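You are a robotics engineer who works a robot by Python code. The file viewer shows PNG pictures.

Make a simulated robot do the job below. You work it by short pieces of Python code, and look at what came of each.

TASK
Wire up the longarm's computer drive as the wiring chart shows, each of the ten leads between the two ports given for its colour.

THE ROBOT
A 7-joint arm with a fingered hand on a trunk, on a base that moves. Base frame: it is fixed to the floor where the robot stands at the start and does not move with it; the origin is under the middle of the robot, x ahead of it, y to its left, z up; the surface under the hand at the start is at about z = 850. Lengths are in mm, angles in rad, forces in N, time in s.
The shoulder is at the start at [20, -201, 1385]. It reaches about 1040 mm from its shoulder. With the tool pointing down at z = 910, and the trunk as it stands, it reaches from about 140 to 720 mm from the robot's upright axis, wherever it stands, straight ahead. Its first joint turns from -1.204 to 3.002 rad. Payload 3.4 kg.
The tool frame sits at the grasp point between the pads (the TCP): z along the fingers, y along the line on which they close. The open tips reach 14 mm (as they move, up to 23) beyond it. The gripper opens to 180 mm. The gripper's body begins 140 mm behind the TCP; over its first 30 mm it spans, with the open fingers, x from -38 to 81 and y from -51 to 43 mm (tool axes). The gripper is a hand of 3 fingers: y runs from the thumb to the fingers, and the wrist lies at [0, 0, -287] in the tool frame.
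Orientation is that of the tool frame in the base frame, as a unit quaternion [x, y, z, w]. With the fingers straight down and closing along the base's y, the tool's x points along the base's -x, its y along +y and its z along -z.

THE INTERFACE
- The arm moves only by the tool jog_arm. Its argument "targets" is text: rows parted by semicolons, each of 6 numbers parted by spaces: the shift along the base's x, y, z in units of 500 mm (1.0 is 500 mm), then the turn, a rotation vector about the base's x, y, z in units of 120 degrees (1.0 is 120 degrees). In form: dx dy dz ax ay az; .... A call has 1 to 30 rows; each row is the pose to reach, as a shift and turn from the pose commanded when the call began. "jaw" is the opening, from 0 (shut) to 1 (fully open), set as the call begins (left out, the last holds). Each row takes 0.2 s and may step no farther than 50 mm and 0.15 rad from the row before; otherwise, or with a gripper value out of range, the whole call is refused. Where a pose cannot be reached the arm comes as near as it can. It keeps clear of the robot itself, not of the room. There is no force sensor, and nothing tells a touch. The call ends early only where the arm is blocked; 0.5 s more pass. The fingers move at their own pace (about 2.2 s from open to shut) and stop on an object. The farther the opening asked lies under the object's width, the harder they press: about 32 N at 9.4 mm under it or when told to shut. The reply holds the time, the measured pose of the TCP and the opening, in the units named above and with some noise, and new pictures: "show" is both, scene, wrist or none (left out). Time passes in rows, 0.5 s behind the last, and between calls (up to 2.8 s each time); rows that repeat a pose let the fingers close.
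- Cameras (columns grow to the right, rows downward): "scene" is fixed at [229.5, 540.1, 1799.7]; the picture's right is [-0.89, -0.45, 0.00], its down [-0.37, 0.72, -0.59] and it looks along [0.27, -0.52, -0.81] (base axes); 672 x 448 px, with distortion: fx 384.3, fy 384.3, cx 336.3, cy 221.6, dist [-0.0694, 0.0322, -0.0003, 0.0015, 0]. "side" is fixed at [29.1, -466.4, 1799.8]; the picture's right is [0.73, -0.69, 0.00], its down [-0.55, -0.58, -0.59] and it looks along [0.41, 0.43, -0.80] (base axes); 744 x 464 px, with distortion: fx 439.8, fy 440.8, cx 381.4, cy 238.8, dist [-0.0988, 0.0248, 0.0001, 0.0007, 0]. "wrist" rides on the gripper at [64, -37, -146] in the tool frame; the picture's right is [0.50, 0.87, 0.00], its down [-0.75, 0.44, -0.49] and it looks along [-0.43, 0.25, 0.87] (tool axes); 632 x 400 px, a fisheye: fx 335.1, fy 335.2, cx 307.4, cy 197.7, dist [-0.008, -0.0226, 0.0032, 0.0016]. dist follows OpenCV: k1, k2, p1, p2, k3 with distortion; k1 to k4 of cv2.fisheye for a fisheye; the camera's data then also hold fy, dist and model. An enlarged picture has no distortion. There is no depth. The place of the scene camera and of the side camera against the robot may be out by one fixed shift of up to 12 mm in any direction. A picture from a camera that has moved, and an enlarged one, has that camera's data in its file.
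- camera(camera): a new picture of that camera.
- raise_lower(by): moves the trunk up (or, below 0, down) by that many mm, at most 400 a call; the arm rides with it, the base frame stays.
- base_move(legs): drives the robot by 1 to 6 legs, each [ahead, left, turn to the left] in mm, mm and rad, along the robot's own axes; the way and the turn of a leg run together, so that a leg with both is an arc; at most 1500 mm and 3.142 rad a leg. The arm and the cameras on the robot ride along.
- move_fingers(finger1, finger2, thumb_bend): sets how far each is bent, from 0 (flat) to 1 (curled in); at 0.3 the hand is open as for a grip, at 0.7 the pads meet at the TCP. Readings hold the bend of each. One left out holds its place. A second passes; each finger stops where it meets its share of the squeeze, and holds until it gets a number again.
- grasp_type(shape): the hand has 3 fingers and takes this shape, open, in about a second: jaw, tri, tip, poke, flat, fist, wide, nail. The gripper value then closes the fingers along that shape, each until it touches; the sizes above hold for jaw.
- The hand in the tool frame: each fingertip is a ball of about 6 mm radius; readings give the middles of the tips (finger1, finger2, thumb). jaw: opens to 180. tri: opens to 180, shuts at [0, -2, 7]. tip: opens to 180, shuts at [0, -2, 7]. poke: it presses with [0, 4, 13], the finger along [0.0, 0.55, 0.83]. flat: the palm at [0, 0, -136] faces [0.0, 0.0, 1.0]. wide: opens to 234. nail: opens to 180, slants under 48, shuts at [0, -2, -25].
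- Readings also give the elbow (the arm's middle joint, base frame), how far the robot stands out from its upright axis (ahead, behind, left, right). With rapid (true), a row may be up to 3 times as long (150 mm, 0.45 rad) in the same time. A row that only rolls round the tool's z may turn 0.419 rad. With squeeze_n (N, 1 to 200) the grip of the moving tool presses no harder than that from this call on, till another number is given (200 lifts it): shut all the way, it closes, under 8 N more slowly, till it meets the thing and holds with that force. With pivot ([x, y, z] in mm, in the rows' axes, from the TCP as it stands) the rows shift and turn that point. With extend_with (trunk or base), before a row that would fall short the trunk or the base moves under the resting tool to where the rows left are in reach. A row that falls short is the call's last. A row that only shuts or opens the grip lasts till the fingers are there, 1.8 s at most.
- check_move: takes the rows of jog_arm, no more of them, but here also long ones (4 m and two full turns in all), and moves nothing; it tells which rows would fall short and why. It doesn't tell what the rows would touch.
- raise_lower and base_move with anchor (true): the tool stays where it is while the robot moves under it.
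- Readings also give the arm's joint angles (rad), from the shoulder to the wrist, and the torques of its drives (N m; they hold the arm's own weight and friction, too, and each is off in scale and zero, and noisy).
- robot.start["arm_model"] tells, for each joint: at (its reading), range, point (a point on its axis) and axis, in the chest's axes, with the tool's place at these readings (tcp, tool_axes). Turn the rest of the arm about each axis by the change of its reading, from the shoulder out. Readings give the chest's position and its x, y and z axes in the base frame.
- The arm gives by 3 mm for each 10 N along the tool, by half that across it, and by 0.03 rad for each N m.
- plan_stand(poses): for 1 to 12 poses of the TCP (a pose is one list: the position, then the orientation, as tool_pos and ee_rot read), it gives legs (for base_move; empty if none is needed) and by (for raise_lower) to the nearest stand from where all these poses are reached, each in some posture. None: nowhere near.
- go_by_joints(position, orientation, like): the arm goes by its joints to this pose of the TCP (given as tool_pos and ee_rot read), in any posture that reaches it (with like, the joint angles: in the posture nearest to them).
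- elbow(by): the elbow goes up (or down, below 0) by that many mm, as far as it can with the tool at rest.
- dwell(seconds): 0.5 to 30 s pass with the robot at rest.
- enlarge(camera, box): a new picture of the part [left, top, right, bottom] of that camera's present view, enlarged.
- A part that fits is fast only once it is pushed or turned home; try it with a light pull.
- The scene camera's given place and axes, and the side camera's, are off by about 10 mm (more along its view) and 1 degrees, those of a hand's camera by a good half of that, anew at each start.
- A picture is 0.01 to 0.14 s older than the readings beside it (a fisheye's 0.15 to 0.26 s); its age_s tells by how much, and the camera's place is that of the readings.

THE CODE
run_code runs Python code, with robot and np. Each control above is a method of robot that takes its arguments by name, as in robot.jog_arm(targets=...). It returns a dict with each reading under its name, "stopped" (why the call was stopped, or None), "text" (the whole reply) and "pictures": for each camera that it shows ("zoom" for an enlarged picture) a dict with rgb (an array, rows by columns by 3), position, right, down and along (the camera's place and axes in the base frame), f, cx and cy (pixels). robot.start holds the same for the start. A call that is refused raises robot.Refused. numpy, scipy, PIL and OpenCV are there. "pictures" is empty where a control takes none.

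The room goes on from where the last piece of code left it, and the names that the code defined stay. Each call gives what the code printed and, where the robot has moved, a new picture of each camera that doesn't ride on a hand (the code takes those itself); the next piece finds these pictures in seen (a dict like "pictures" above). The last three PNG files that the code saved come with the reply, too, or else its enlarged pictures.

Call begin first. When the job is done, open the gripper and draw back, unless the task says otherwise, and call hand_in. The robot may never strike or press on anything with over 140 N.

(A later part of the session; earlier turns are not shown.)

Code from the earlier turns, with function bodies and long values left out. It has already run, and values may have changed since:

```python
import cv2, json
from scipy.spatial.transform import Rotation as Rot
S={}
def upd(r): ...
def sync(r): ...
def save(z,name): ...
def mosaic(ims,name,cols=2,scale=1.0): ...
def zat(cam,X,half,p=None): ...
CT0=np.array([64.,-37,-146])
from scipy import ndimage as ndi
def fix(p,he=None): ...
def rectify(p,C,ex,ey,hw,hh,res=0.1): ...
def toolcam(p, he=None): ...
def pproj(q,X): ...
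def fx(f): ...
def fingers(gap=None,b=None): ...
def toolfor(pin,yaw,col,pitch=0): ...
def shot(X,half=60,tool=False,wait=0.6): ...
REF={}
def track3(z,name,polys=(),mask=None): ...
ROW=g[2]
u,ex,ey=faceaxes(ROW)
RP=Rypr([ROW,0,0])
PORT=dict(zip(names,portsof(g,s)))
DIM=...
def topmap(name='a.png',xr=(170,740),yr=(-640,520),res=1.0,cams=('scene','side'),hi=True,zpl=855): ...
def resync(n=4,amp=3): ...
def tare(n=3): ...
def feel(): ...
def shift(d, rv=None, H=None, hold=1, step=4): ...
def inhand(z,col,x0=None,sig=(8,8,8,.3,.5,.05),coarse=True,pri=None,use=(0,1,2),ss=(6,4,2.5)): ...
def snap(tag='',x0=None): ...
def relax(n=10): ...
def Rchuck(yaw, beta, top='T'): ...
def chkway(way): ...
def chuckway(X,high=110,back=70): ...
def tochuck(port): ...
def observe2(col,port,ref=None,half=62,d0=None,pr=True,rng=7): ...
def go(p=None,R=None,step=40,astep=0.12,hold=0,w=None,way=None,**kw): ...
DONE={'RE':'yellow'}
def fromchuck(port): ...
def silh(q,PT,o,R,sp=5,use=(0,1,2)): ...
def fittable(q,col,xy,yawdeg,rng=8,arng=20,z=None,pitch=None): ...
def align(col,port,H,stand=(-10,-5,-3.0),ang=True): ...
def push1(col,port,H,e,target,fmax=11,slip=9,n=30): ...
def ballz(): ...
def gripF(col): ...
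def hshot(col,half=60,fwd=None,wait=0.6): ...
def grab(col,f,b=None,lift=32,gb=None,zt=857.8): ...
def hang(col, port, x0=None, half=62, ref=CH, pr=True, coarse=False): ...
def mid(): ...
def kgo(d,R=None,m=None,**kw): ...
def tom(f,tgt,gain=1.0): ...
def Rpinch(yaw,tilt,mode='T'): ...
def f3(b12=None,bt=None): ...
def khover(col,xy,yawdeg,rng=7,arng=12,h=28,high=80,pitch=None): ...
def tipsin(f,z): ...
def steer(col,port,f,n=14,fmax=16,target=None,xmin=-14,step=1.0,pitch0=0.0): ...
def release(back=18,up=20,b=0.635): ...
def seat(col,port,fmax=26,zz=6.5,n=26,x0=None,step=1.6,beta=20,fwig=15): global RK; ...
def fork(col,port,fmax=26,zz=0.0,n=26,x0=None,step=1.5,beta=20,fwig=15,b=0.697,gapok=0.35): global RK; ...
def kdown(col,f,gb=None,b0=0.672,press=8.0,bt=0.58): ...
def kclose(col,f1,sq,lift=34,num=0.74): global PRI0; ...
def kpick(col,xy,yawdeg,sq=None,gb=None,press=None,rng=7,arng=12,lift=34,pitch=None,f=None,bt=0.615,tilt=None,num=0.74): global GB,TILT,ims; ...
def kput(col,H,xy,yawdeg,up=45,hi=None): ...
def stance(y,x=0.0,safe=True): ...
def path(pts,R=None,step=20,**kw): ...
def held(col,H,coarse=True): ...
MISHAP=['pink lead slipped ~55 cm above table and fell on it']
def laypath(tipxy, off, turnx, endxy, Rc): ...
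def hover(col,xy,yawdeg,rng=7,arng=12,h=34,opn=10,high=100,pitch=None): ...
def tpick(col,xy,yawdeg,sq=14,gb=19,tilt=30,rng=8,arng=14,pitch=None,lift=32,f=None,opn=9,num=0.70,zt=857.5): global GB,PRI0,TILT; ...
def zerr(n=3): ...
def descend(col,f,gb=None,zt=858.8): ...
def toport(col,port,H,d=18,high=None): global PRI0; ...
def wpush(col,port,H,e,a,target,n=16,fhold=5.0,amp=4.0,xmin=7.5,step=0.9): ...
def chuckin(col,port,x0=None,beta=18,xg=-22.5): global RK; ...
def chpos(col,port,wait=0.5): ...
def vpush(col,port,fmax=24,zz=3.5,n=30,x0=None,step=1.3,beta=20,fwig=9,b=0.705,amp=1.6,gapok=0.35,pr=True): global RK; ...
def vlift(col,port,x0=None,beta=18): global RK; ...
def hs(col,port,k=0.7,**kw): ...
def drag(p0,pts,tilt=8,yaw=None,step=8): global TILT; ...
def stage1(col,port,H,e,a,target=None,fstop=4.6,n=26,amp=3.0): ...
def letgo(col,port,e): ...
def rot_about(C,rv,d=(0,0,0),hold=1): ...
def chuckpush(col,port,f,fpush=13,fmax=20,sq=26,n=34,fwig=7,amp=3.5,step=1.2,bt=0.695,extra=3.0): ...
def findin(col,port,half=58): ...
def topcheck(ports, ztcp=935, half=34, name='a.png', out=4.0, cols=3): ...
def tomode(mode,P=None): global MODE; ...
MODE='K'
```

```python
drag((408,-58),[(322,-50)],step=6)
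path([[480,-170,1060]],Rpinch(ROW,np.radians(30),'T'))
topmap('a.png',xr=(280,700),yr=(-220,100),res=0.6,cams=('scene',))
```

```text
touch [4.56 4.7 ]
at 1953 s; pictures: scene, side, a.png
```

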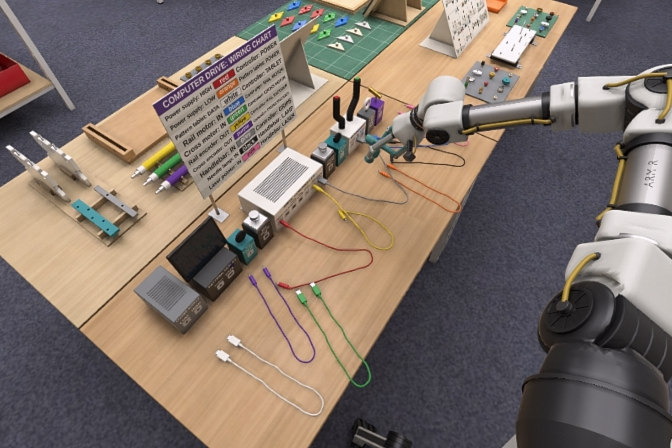

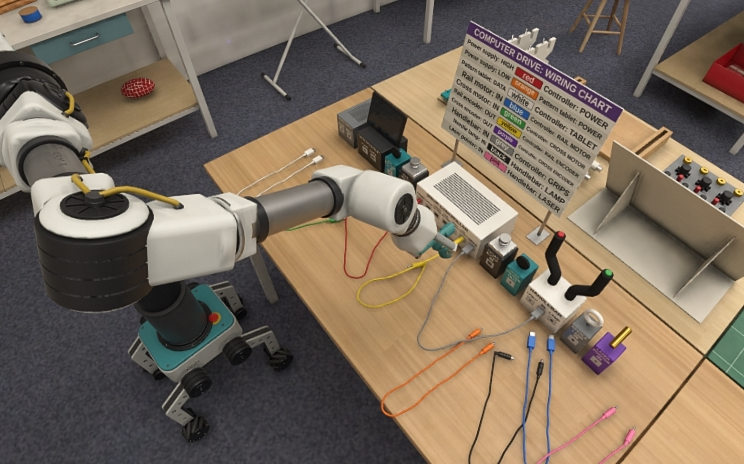

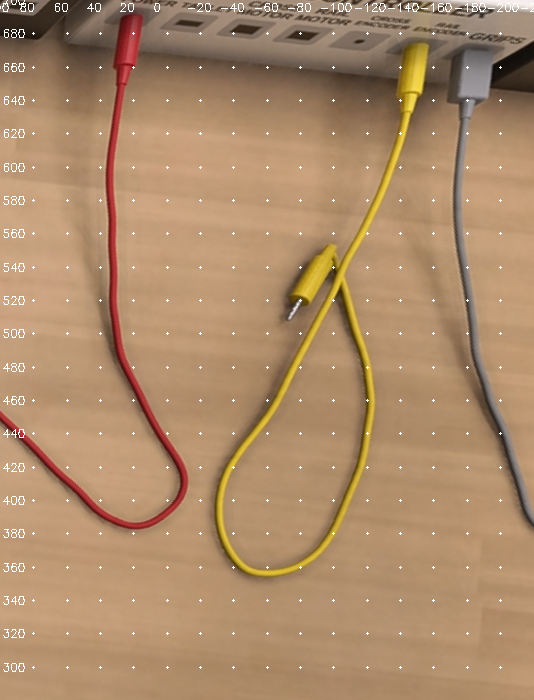

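```python
col,port='yellow','RENC'; S['gw']=None; GB=20; TILT=np.radians(30)
def yawway(P,y0,y1,tilt): return [(np.array(P,float),Rpinch(np.radians(y),tilt,'T')) for y in np.linspace(y0,y1,4)[1:]]
w=yawway([520,-80,1010],-6,148,np.radians(10))+[(np.array([535,-88,960.]),Rpinch(np.radians(148),TILT,'T')),(np.array([535,-88,862.]),Rpinch(np.radians(148),TILT,'T'))]
print(chkway(w))
z=zat('side',[535,-90,858],18); z2=zat('scene',[535,-90,858],16); mosaic([z,z2],'a.png')
```

```text
would fall short: row 4, 5 (row 4: the arm is stretched; short by 19.0 mm and 0.157 rad; the last pose is in reach with the trunk moved by -250.0 mm; with extend_with the robot looks for a place from which the rows are in reach)
at 1953 s; pictures: scene, side, a.png
```

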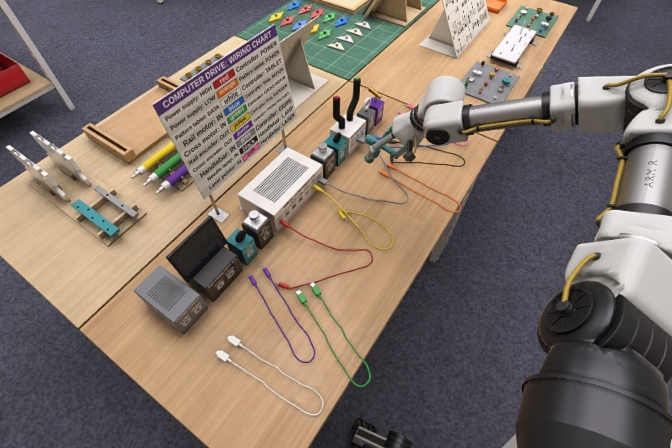

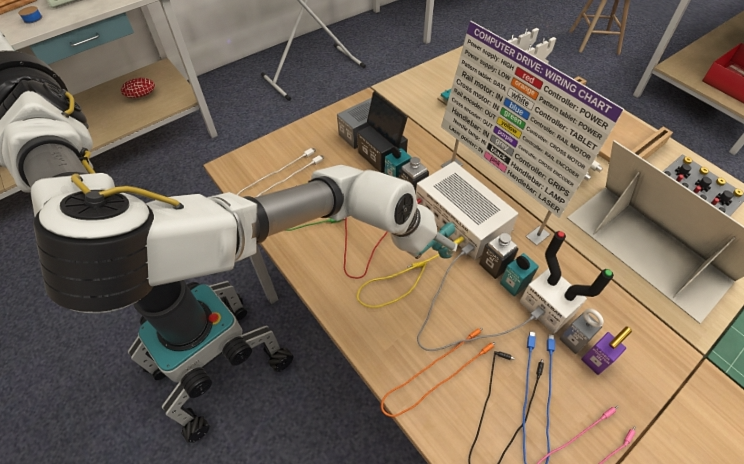

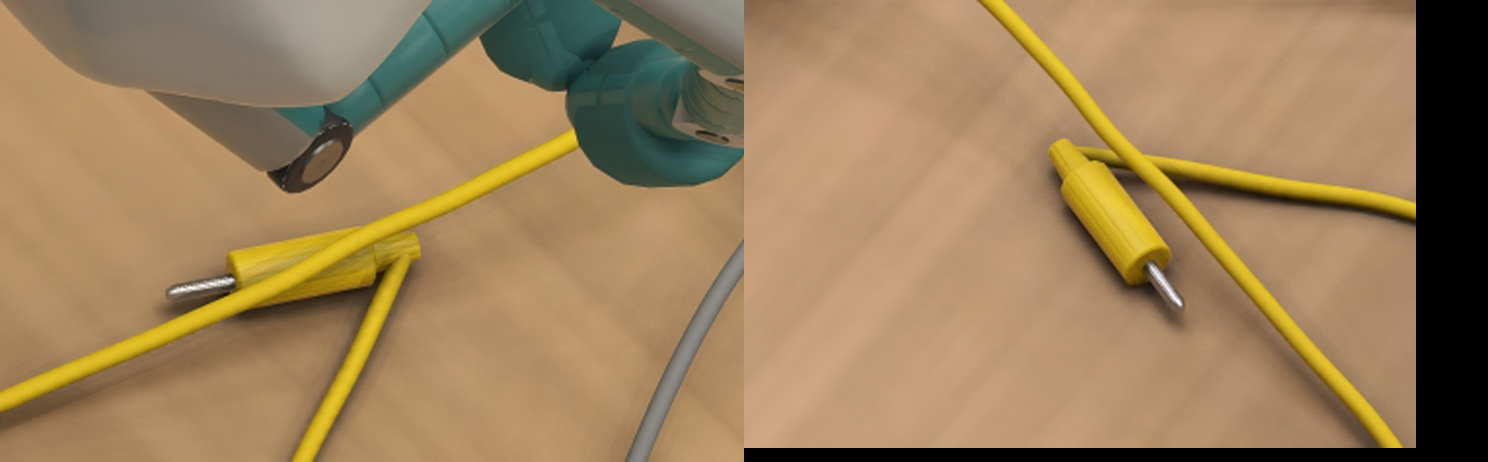

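```python
path([[520,-50,1010]],Rpinch(ROW,np.radians(20),'T')); stance(300); print(resync())
w=[(np.array([520,-100,1010.]),Rpinch(ROW,np.radians(10),'T'))]+yawway([520,-90,1010],-6,148,np.radians(10))+[(np.array([535,-88,975.]),Rpinch(np.radians(148),TILT,'T'))]
t=chkway(w+[(np.array([535,-88,860.]),Rpinch(np.radians(148),TILT,'T'))]); print(t)
if t.startswith('every'):
    go(way=w,astep=0.13); f=hover(col,(520,-79),148,rng=8,arng=12); mosaic([f['im'],f['full']],'a.png')
```

```text
base [-1.3, 296.7, -0.002] tool [520.3, -239.8, 1011.1] elbow [62.1, -285.5, 1349.6]
[-0.16 -0.25  0.75]
every row is in reach
hover [518.92 -78.53 856.45] ypr [149.08   0.    -0.01] good 0.71 rms 0.40 sync [-0.07  0.51 -0.21] elbow [312.4, -110.4, 1244.3]
at 1977 s; pictures: scene, side, a.png
```

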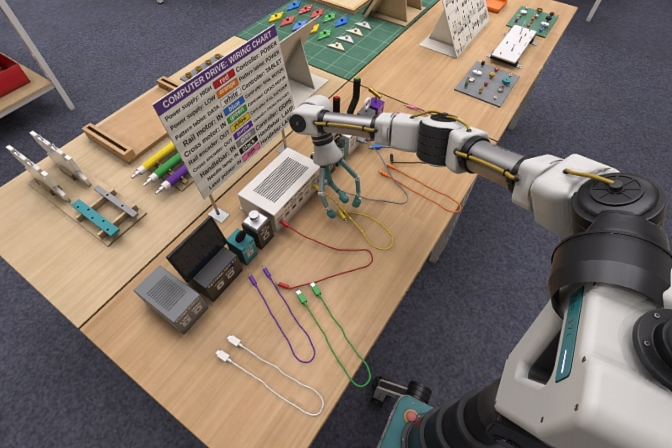

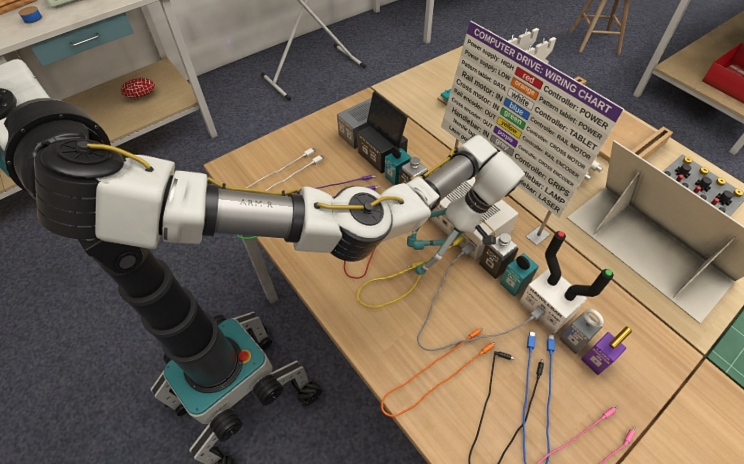

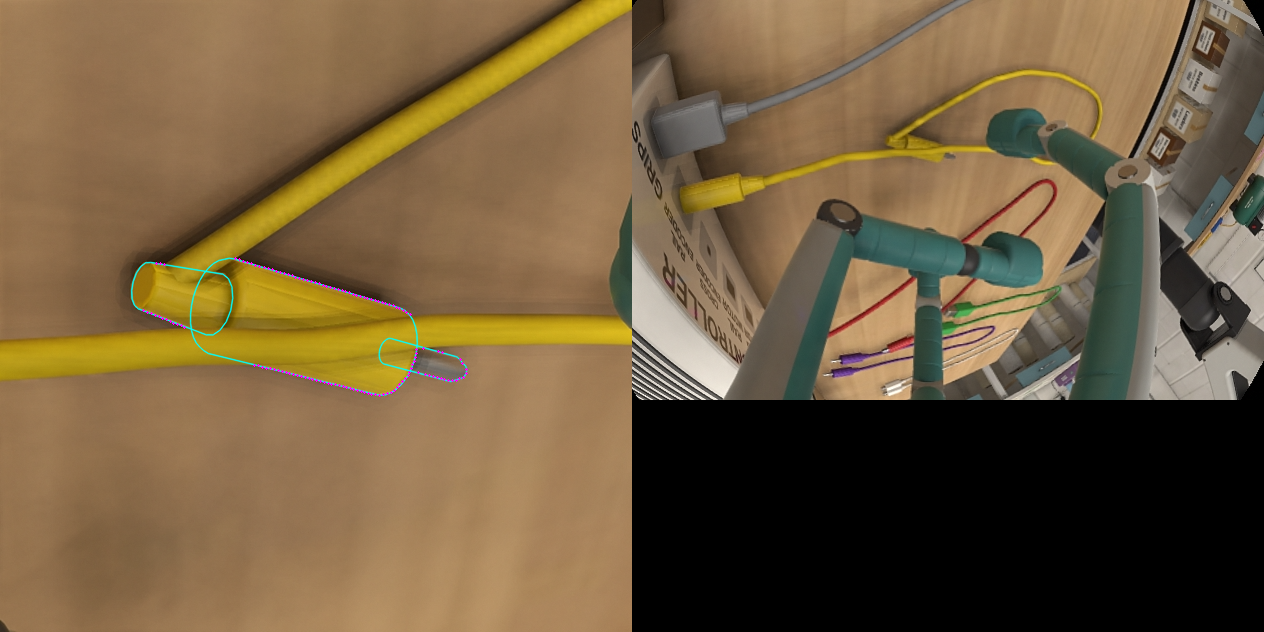

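```python
GB=19; fingers(gap=19); go(hold=1,squeeze_n=14); tare(1)
yaw=f['x'][3]; pin=f['o']+f['R'].apply([-GB,0,0]); n1=f['R'].apply([0,1,0]); pin[2]=859.3; P,R=toolfor(pin,yaw,col); print(R.apply([1,0,0]),n1)
go(P-26*n1+[0,0,34],R,step=10); go(P-26*n1+[0,0,12.5],R,step=6,hold=1); go(P+[0,0,12],R,step=3,hold=1)
p,z1=hshot(col); e1=zerr(1)[2]; go(P+[0,0,5],R,step=3,hold=1); e2=zerr(1)[2]
p,z=hshot(col); f1=fittable(fix(z),col,f['o'][:2],np.degrees(yaw),rng=4,arng=12); print(fx(f1),np.round(tipsin(f1,z)[:2],1).tolist(),e1,e2)
mosaic([z1,f1['im'],p],'a.png',cols=3,scale=0.8)
```

```text
[-0.51 -0.86 -0.  ] [-0.51 -0.86 -0.  ]
[519.61 -77.28 856.45] ypr [148.98   0.08   0.  ] good 0.82 rms 0.44 [[-15.6, 19.9, 7.9], [-15.2, -17.4, 7.0]] -0.516135965882313 -0.9741362701699927
at 1985 s; pictures: scene, side, a.png
```

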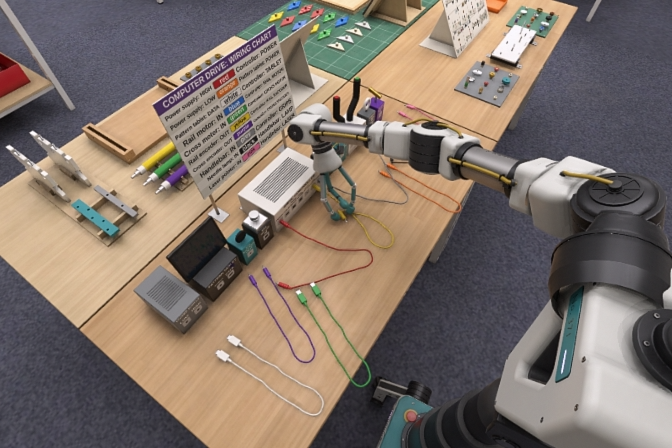

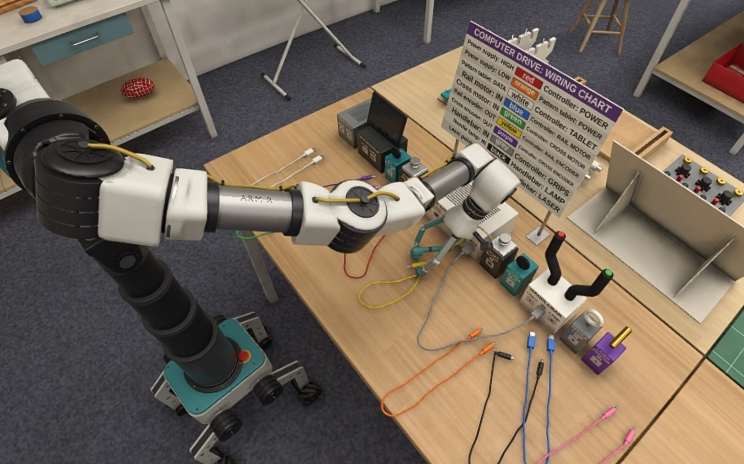

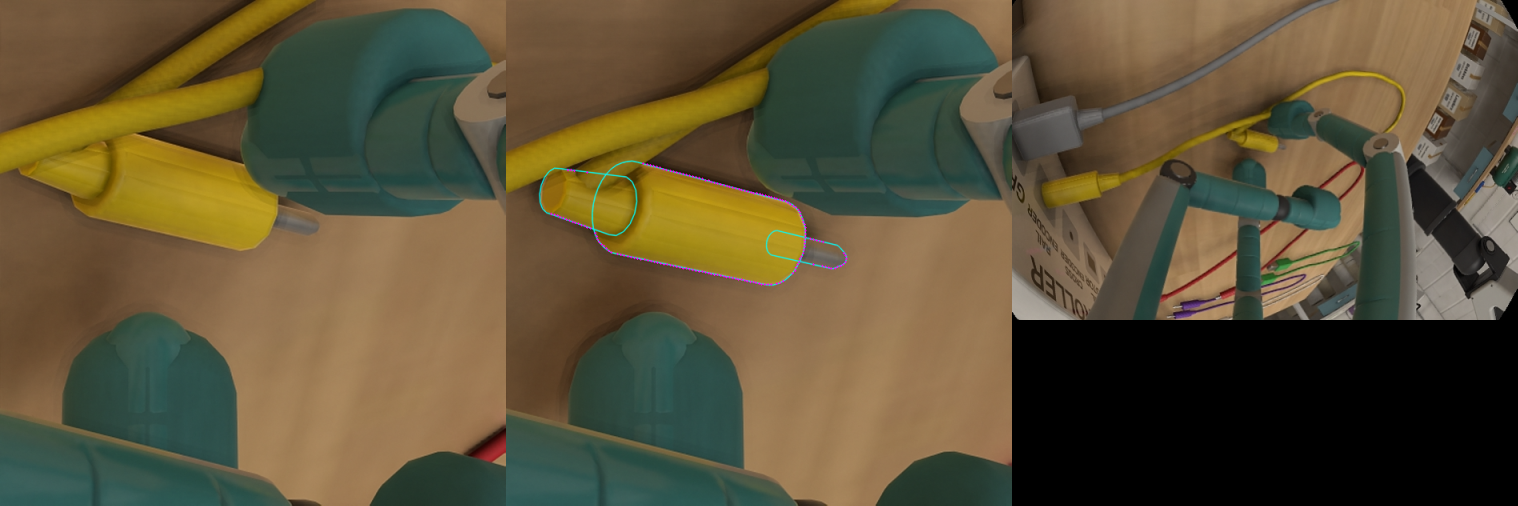

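```python
go(P-1.0*n1+[0,0,0.6],R,step=3,hold=1); fingers(b=0.70); r=upd(robot.dwell(seconds=0.6)); print(r['fingertips'][:2],feel())
go(S['p']+[0,0,6],step=2); go(S['p']-14*n1+[0,0,10],step=4,hold=2); PRI0=(0,-4,0.7,1.5)
p,z=hshot(col); H=inhand(z,col,[GB-2.5,0,-4,0,0,0],pri=PRI0); H['pri']=PRI0; print(fx(H),S['last']['fingertips'][:2]); ims=[H['im']]
if H['good']>0.3:
    way=[(np.array(p_),Rpinch(np.radians(y),TILT,'T')) for p_,y in (([550,-50,890],125),([555,-20,915],85),([560,20,935],40),([570,70,935],-6))]; t=chkway(way); print(t)
    if t.startswith('every'): go(way=way,step=12,astep=0.08,hold=1); H=held(col,H); ims.append(H['im'])
mosaic(ims,'a.png')
```

```text
[[10.0, 5.3, 8.9], [-10.5, 5.3, 9.2]] [ 0.48 -0.9  -3.2 ]
[16.23  0.61 -5.55] ypr [ 1.8  0.5 -0. ] good 0.50 rms 0.44 [[9.4, 4.4, 8.8], [-9.7, 4.1, 9.2]]
every row is in reach
held [15.92  0.62 -5.95] ypr [ 1.73  0.49 -0.  ] good 0.54 rms 0.47 [[9.1, 4.0, 8.6], [-9.7, 4.1, 9.2]]
at 2001 s; pictures: scene, side, a.png
```

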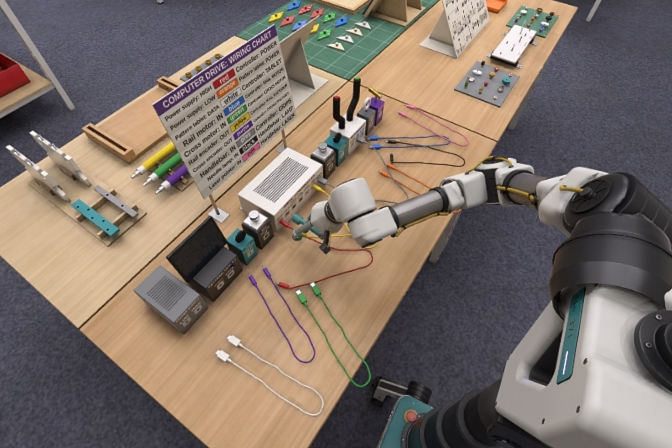

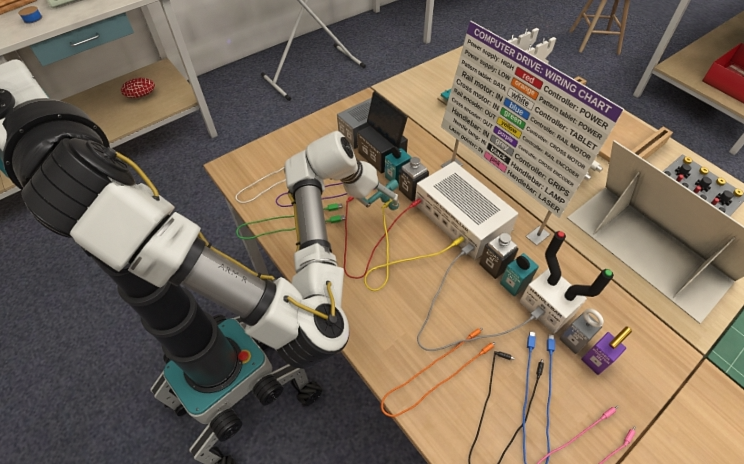

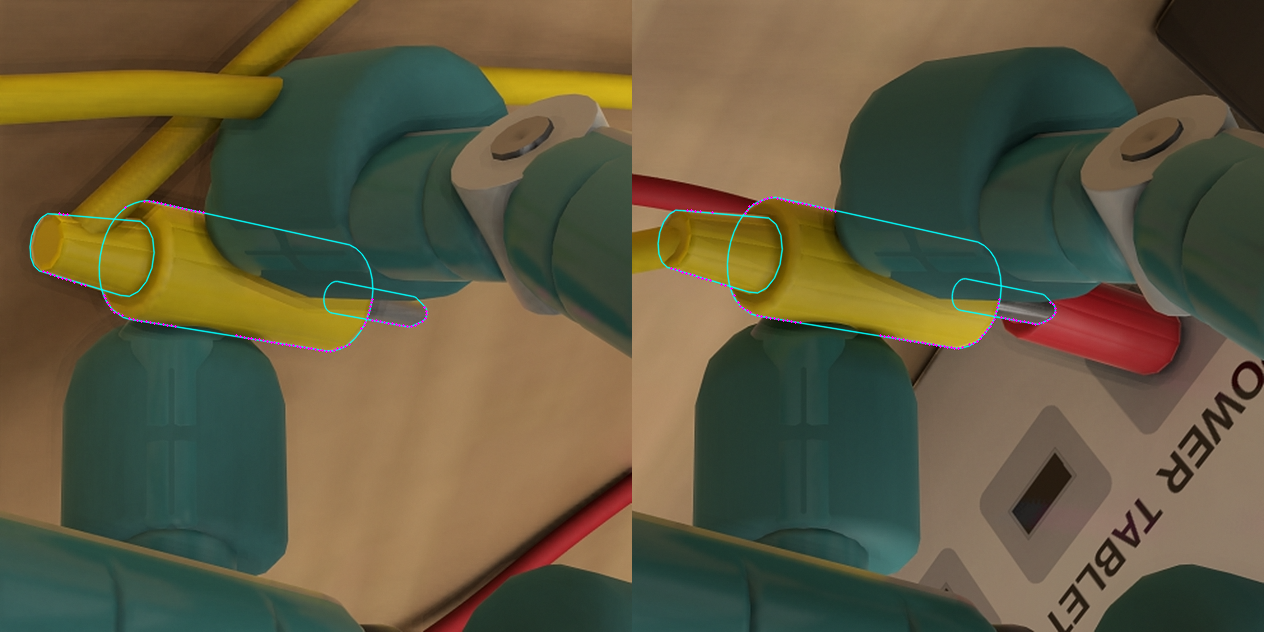

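```python
def astance(y,x=0.0):
    r=upd(robot.dwell(seconds=0.5)); bx,by,h=r['robot x, y, heading']; d=Rot.from_rotvec([0,0,-h]).apply([x-bx,y-by,0])
    r=upd(robot.base_move(legs=[[float(d[0]),float(d[1]),float(-h)]],anchor=True))
    if r['stopped']: print('BASE',r['stopped'])
    r=upd(robot.dwell(seconds=1.0)); sync(r); print('base',r['robot x, y, heading'],'tool',r['tool_pos'],'elbow',r['elbow'],resync()); return r
path([[590,130,940]],Rpinch(ROW,TILT,'T'),step=12); astance(630); H=held(col,H)
H,e,a=toport(col,port,H); H,e,a=stage1(col,port,H,e,a)
```

```text
base [-2.4, 635.4, 0.004] tool [589.8, 128.7, 940.1] elbow [94.5, 74.2, 1260.0] [-0.53  0.06 -0.51]
held [15.82  0.62 -6.34] ypr [ 1.71  0.59 -0.  ] good 0.52 rms 0.44 [[9.1, 4.0, 8.6], [-9.4, 3.8, 8.8]]
e [-17.16   0.5   -0.38] ang [ 0.3 -0.2 -0.2] hand 16.0 [-0.  -6.5] [1.9 0.5] g 0.54 ncc 0.92 F [ 0.2 -0.1 -0.2]
numpy/_core/fromnumeric.py:3860: RuntimeWarning: Mean of empty slice.
  return _methods._mean(a, axis=axis, dtype=dtype,
numpy/_core/_methods.py:144: RuntimeWarning: invalid value encountered in scalar divide
  ret = ret.dtype.type(ret / rcount)
e [-10.65  -4.24  -3.95] ang [ 0.4 -0.  -0.3] hand 15.9 [ 0.1 -6.4] [1.9 0.5] g 0.55 ncc 0.00 F [-0.6  0.4  0.7]
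e [-5.35  0.38  0.09] ang [ 0.3 -0.1 -0.3] hand 15.8 [ 0.1 -6.4] [1.9 0.4] g 0.50 ncc 0.00 F [-0.1  0.4  0. ]
e [-4.38  0.44  0.23] ang [ 0.3 -0.1 -0.2] hand 15.9 [ 0.  -6.4] [2.  0.4] g 0.52 ncc 0.00 F [ 0.   0.5 -0.1]
e [-3.25  0.03  0.65] ang [ 0.2 -0.1 -0.1] hand 15.9 [ 0.1 -6.4] [1.9 0.5] g 0.51 ncc 0.00 F [0.  0.5 0.1]
e [-2.28 -1.36 -0.37] ang [ 0.2 -0.1 -0.2] hand 15.9 [ 0.1 -6.4] [1.9 0.5] g 0.52 ncc 0.00 F [-0.3  0.5  0.5]
e [-0.61  1.18  0.46] ang [ 0.3 -0.1 -0.2] hand 15.8 [ 0.  -6.4] [1.9 0.5] g 0.50 ncc 0.00 F [ 0.4  0.5 -0.2]
e [-0.34  0.38  0.07] ang [ 0.7 -0.9 -0.2] hand 15.2 [ 0.1 -6.6] [ 2.3 -0.4] g 0.50 ncc 0.00 F [ 1.1  0.3 -0.2]
e [-1.28  0.54  0.76] ang [ 0.1 -0.3 -0.3] hand 14.2 [ 0.1 -6.8] [1.8 0.2] g 0.49 ncc 0.00 F [1.9 0.3 0.3]
e [-1.57  0.33  0.64] ang [ 0.9 -1.6 -0.2] hand 13.2 [ 0.2 -6.9] [ 2.5 -1. ] g 0.45 ncc 0.00 F [3. 0. 0.]
e [-0.63  0.38  0.15] ang [ 0.5 -2.9 -0.2] hand 12.9 [ 0.2 -6.8] [ 2.1 -2.5] g 0.47 ncc 0.00 F [3.  0.3 0.4]
e [-1.97 -0.08  0.18] ang [ 1.6 -2.8 -0.2] hand 12.3 [ 0.2 -7. ] [ 3.2 -2.4] g 0.44 ncc 0.00 F [3.8 0.1 0.2]
e [ 6.84 -2.07  4.49] ang [-2.1 -9.4 -0.2] hand 17.9 [-0.1 -6.3] [-0.4 -8.8] g 0.06 ncc 0.00 F [-0.2  0.4  0.2]
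[[5.7, 2.7, 7.0], [-5.8, 3.2, 6.6]]
at 2038 s; pictures: scene, side, a.png
```

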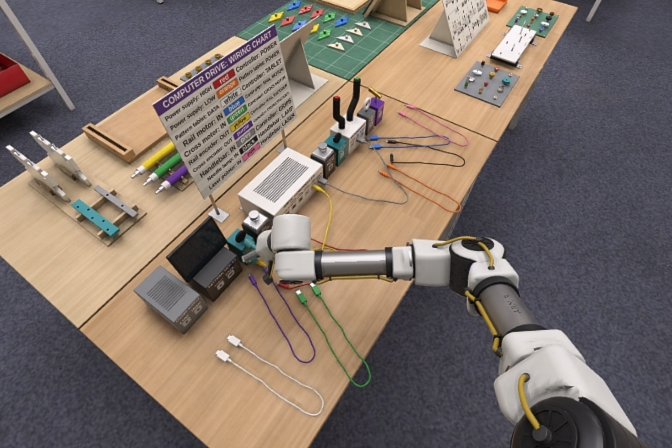

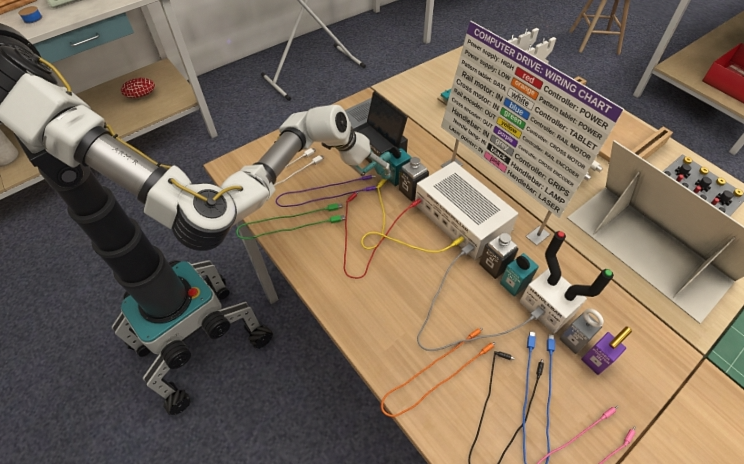

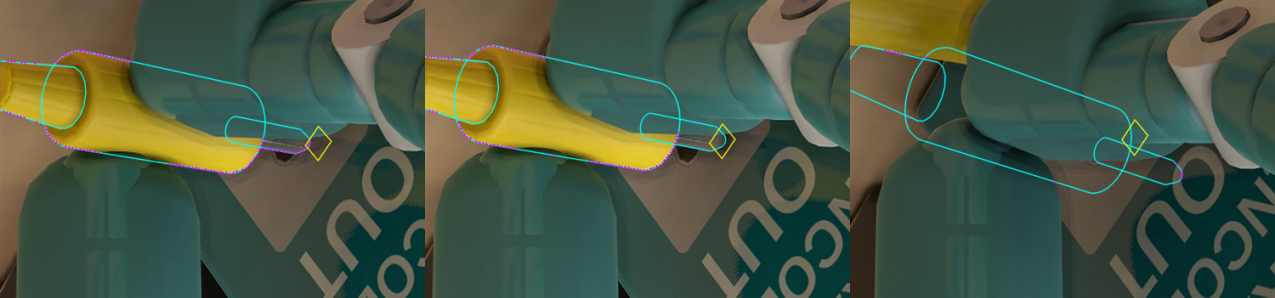

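```python
MISHAP.append('yellow B missed RENC, fell 4 cm')
fingers(gap=24); shift([-30,0,30],step=8)
def gmask(z,grow=2.0):
    q=toolcam(z); m=np.zeros(z['rgb'].shape[:2],np.uint8); T=np.array(S['last']['fingertips']); B=S['last']['bend']
    for k,(t,an) in enumerate(zip(T,np.radians([30,150,270]))):
        rh=np.array([np.cos(an),np.sin(an),0]); 
        if B[k]>0.85: pts=[(t+np.array([0,-s,-0.15*s]),13 if s<28 else 10) for s in np.arange(0,100,5.)]
        else:
            th=np.radians(np.interp(B[k],[0.3,0.5,0.7],[8,20,34])); d=np.cos(th)*np.array([0,0,1.])-np.sin(th)*rh
            pts=[(t,7)]+[(t-d*s,12 if s<26 else 9.5) for s in np.arange(5,62,4.)]+[(t-d*60-np.array([0,0,s]),11) for s in np.arange(0,60,6.)]
        for c,r in pts:
            v=c-q['position']; dz=v@q['along']
            if dz<25: continue
            uv=pproj(q,c[None])[0]
            if np.abs(uv).max()<5000: cv2.circle(m,(int(uv[0]),int(uv[1])),int(q['f']*(r+grow)/dz),1,-1)
    return m
def fmask(z,polys=()):
    lab=cv2.GaussianBlur(cv2.cvtColor(z['rgb'].astype(np.float32)/255,cv2.COLOR_RGB2Lab),(0,0),1.5)
    m=ndi.binary_opening((lab[...,1]<-5)&(lab[...,2]>-12),iterations=3).astype(np.uint8); g=gmask(z)
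    m=cv2.morphologyEx(m&g,cv2.MORPH_CLOSE,cv2.getStructuringElement(cv2.MORPH_ELLIPSE,(91,91)))&g
    for pl in polys: cv2.fillPoly(m,[np.round(pl).astype(np.int32)],1)
    return cv2.dilate(m,np.ones((17,17),np.uint8))
def showmask(z,m):
    im=z['rgb'].copy(); cs,_=cv2.findContours(m,cv2.RETR_LIST,cv2.CHAIN_APPROX_NONE); cv2.drawContours(im,cs,-1,(255,0,0),1); return im
p,z=shot(PORT[port]-10*u,62); print(track3(z,port),PORT[port])
z2=zat('scene',[640,175,860],24)
mosaic([showmask(z,gmask(z)),showmask(z,fmask(z)),p,z2],'a.png')
```

```text
(array([684.41, 173.15, 891.22]), 0.9455554485321045, 0.13206185400485992) [687.6  172.76 890.33]
at 2041 s; pictures: scene, side, a.png
```

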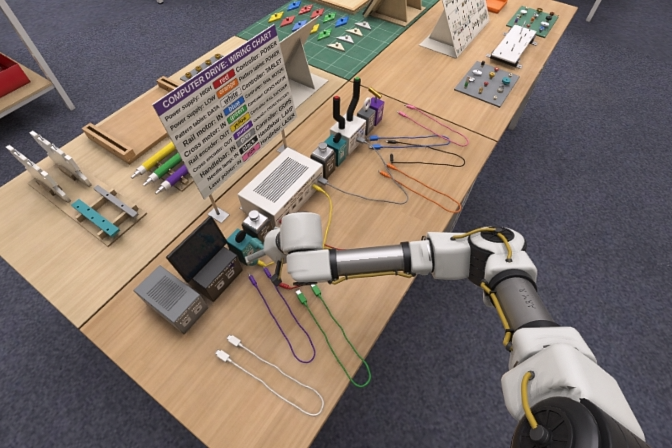

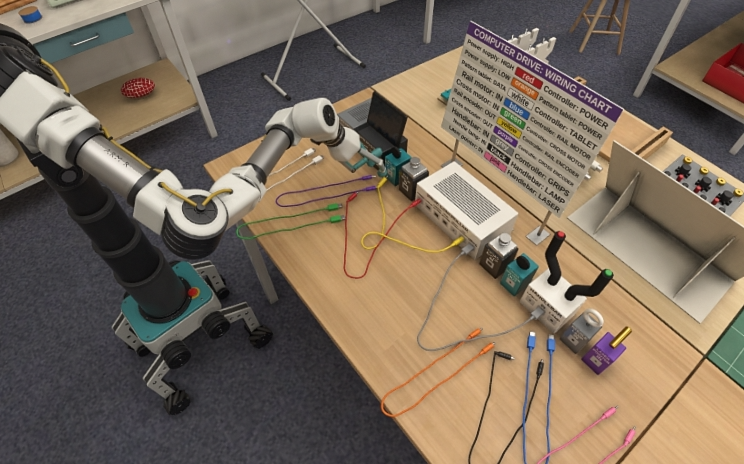

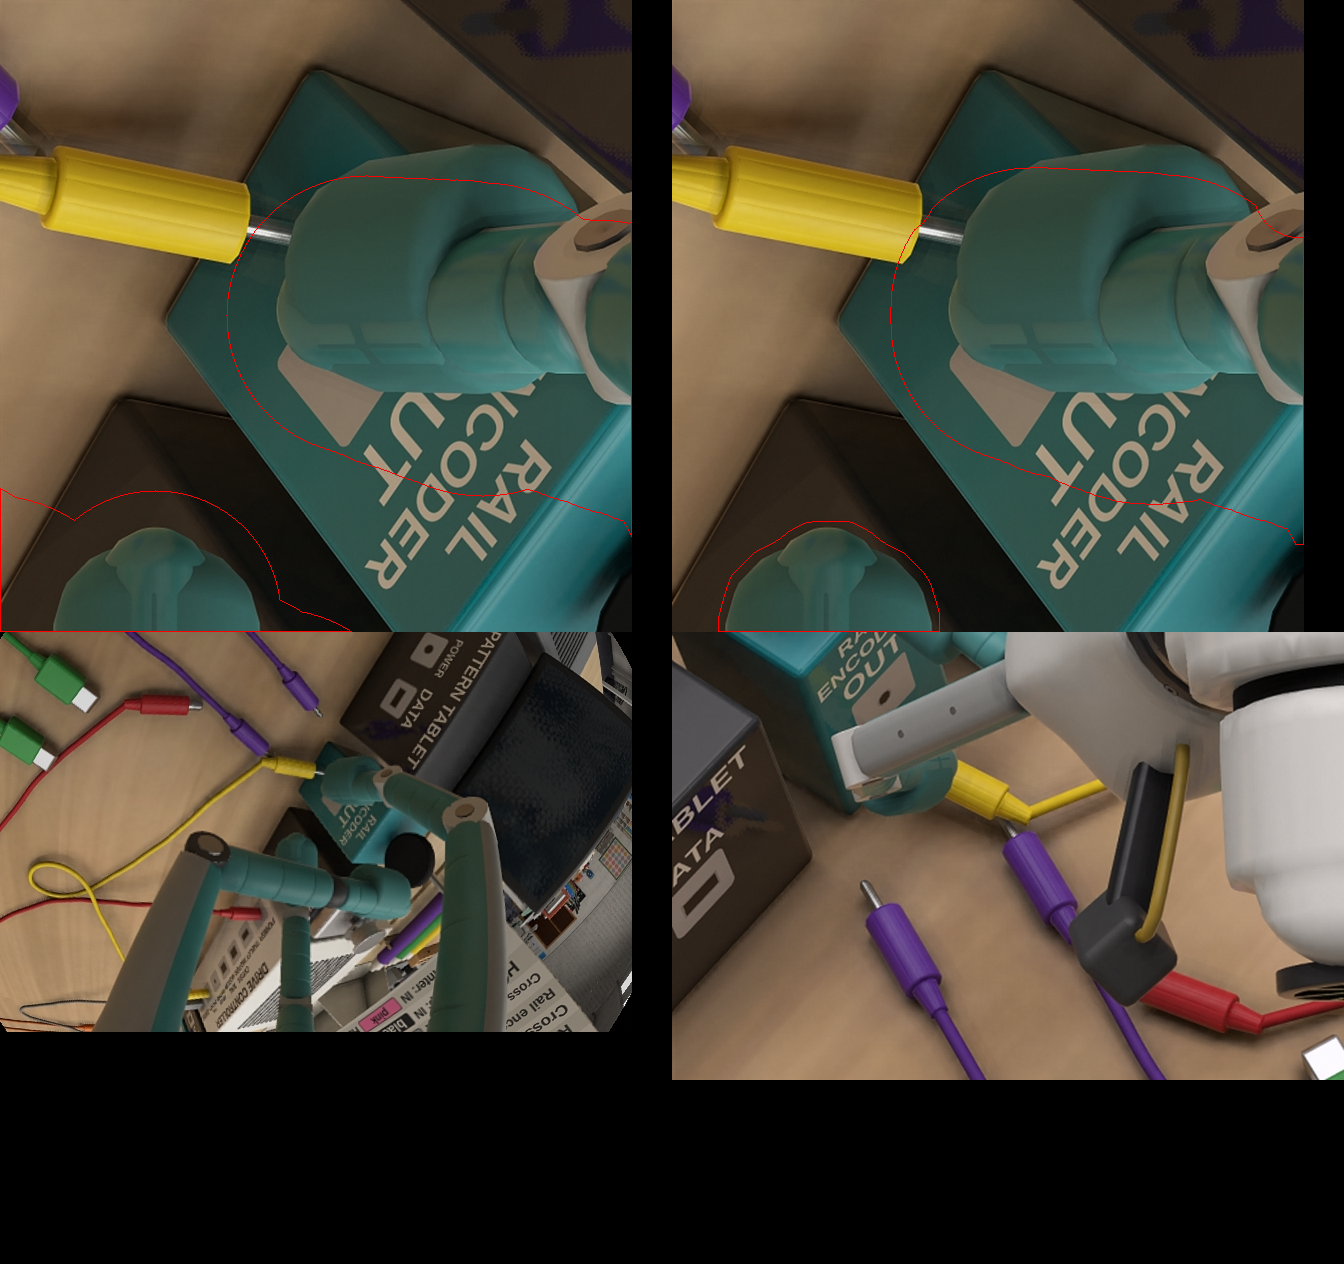

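```python
import inspect
print(DIM)
topmap('a.png',xr=(200,760),yr=(-740,560),res=1.0)
topmap('b.png',xr=(560,730),yr=(100,300),res=0.3)
p=robot.camera(camera='wrist')['pictures']['wrist']; save(p['rgb'],'c.png')
```

```text
{'jack': {'w': 11.9, 'h': 11.9, 'l': 13.65, 'pw': 3.5, 'ph': 3.5, 'c': 1.8, 'cw': 0.8, 'rr': 1.0, 'L': 28.0, 'r1': 3.8, 'r2': 2.8, 'rl': 10.0}, 'barrel': {'w': 11.9, 'h': 11.9, 'l': 9.25, 'pw': 5.5, 'ph': 5.5, 'c': 1.8, 'cw': 1.2, 'rr': 1.0, 'L': 28.0, 'r1': 3.8, 'r2': 2.8, 'rl': 10.0}, 'usba': {'w': 17.85, 'h': 11.05, 'l': 9.05, 'pw': 12, 'ph': 4.5, 'c': 1.7, 'cw': 1.1, 'rr': 2.0, 'L': 28, 'r1': 3.8, 'r2': 2.8, 'rl': 10.0}, 'usbb': {'w': 16, 'h': 12, 'l': 14, 'pw': 11.8, 'ph': 8, 'c': 2, 'cw': 1, 'rr': 1.5, 'L': 28.0, 'r1': 3.8, 'r2': 2.8, 'rl': 10.0}}
at 2041 s; pictures: a.png, b.png, c.png
```

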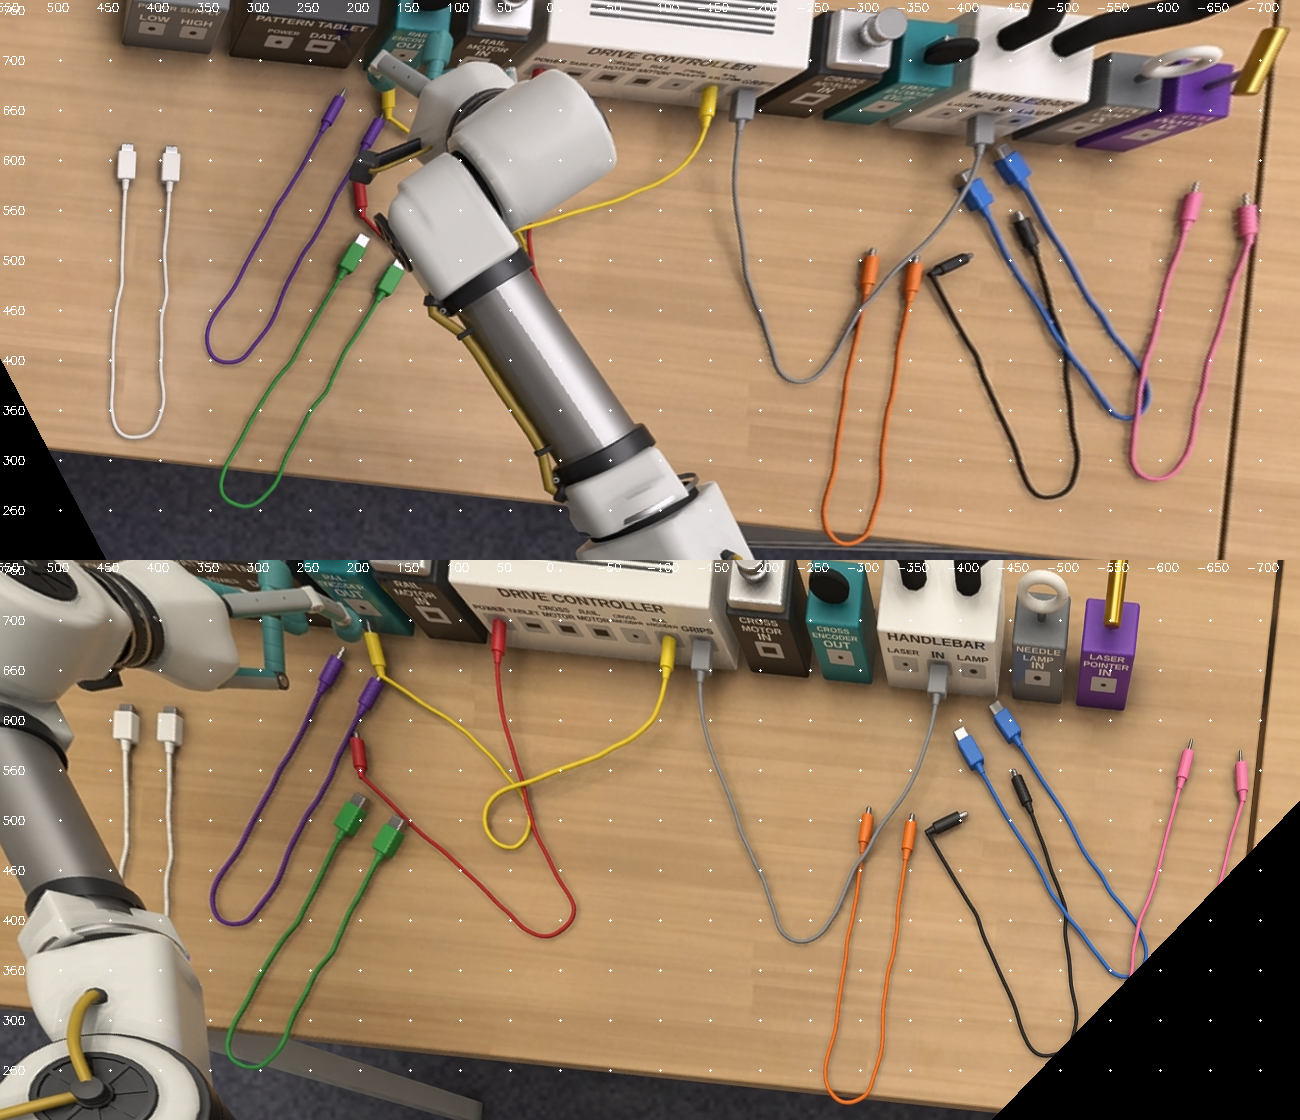

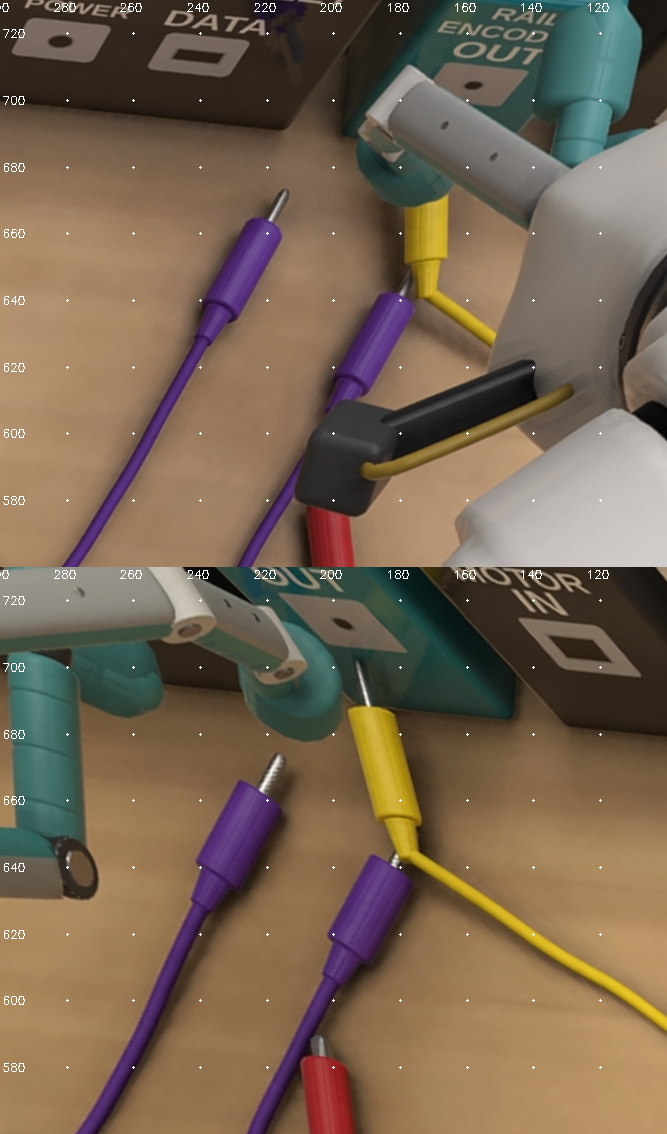

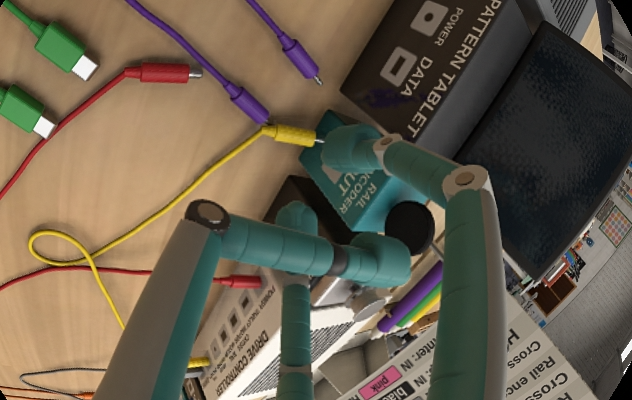

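```python
z=H['z']; im=z['rgb']; print(im.shape)
b=cv2.GaussianBlur(im.astype(np.float32),(0,0),2); r=(b[...,0]+2)/(b[...,1]+2); r2=(b[...,2]+2)/(b[...,1]+2)
v=cv2.applyColorMap(np.clip(r*255,0,255).astype(np.uint8),cv2.COLORMAP_JET)[...,::-1]
v2=cv2.applyColorMap(np.clip((r2-0.7)*2*255,0,255).astype(np.uint8),cv2.COLORMAP_JET)[...,::-1]
mosaic([np.clip(im*1.6,0,255).astype(np.uint8),v.copy(),v2.copy()],'a.png',cols=3,scale=0.7)
```

```text
(632, 632, 3)
at 2041 s; pictures: a.png
```

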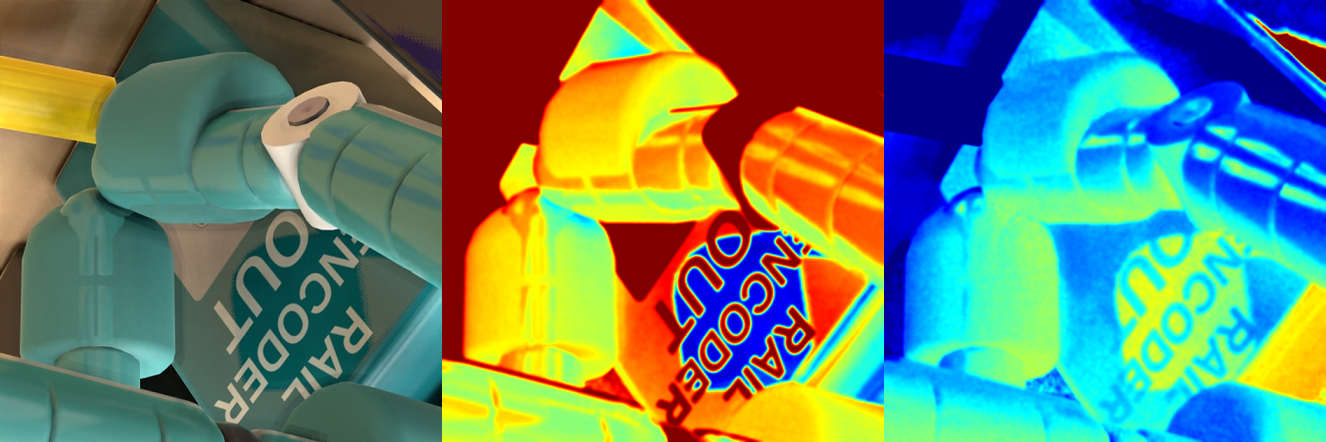

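```python
TEAL=False
def fmask(z,polys=()):
    if TEAL: m=gmask(z,-2.5)
    else:
        lab=cv2.GaussianBlur(cv2.cvtColor(z['rgb'].astype(np.float32)/255,cv2.COLOR_RGB2Lab),(0,0),1.5)
        m=ndi.binary_opening((lab[...,1]<-5)&(lab[...,2]>-12),iterations=3).astype(np.uint8); g=gmask(z,5)
        m=cv2.morphologyEx(m&g,cv2.MORPH_CLOSE,cv2.getStructuringElement(cv2.MORPH_ELLIPSE,(91,91)))&g
    for pl in polys: cv2.fillPoly(m,[np.round(pl).astype(np.int32)],1)
    return cv2.dilate(m,np.ones((17,17) if not TEAL else (9,9),np.uint8))
_t3=track3 if '_t3' not in globals() else _t3
def track3(z,name,polys=(),mask=None):
    global TEAL
    TEAL=name in('RENC','CENC')
    try: X,sc,vis=_t3(z,name,polys,mask)
    except Exception as ex_: X,sc,vis=PORT[name].copy(),0,0
    last=S.get('Xl',{}).get(name)
    if sc<0.5 or np.linalg.norm(X-PORT[name])>9:
        print('  track weak %.2f'%sc,end=' '); X=last if last is not None else PORT[name].copy()
    else: S.setdefault('Xl',{})[name]=X
    return X,sc,vis
print(REF['RENC'][1][[0,-1]],REF['RENC'][2][[0,-1]],S['last']['bend'],S['last']['fingertips'])
p,z=shot(PORT['RENC'],62,wait=0.5)
TEAL=True; m=fmask(z); im=np.clip(z['rgb']*1.6,0,255).astype(np.uint8); cv2.drawContours(im,cv2.findContours(m,cv2.RETR_LIST,cv2.CHAIN_APPROX_NONE)[0],-1,(255,0,0),1)
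print(track3(z,'RENC'),PORT['RENC'])
z0=H['z']; m=fmask(z0); im0=np.clip(z0['rgb']*1.6,0,255).astype(np.uint8); cv2.drawContours(im0,cv2.findContours(m,cv2.RETR_LIST,cv2.CHAIN_APPROX_NONE)[0],-1,(255,0,0),1)
print(track3(z0,'RENC'))
mosaic([im,im0,REF['RENC'][0].astype(np.uint8),REF['CENC'][0].astype(np.uint8)],'a.png',cols=2)
```

```text
[-22.  22.] [-22.  22.] [0.63, 0.63, 1.0] [[19.0, 11.4, 6.5], [-18.6, 10.7, 7.0], [-0.7, 52.5, -38.5]]
(array([686.19, 172.14, 889.59]), 0.939153254032135, 0.38419029116630554) [687.6  172.76 890.33]
(array([687.2 , 171.64, 889.41]), 0.5942692756652832, 0.5437093377113342)
at 2041 s; pictures: scene, side, a.png
```

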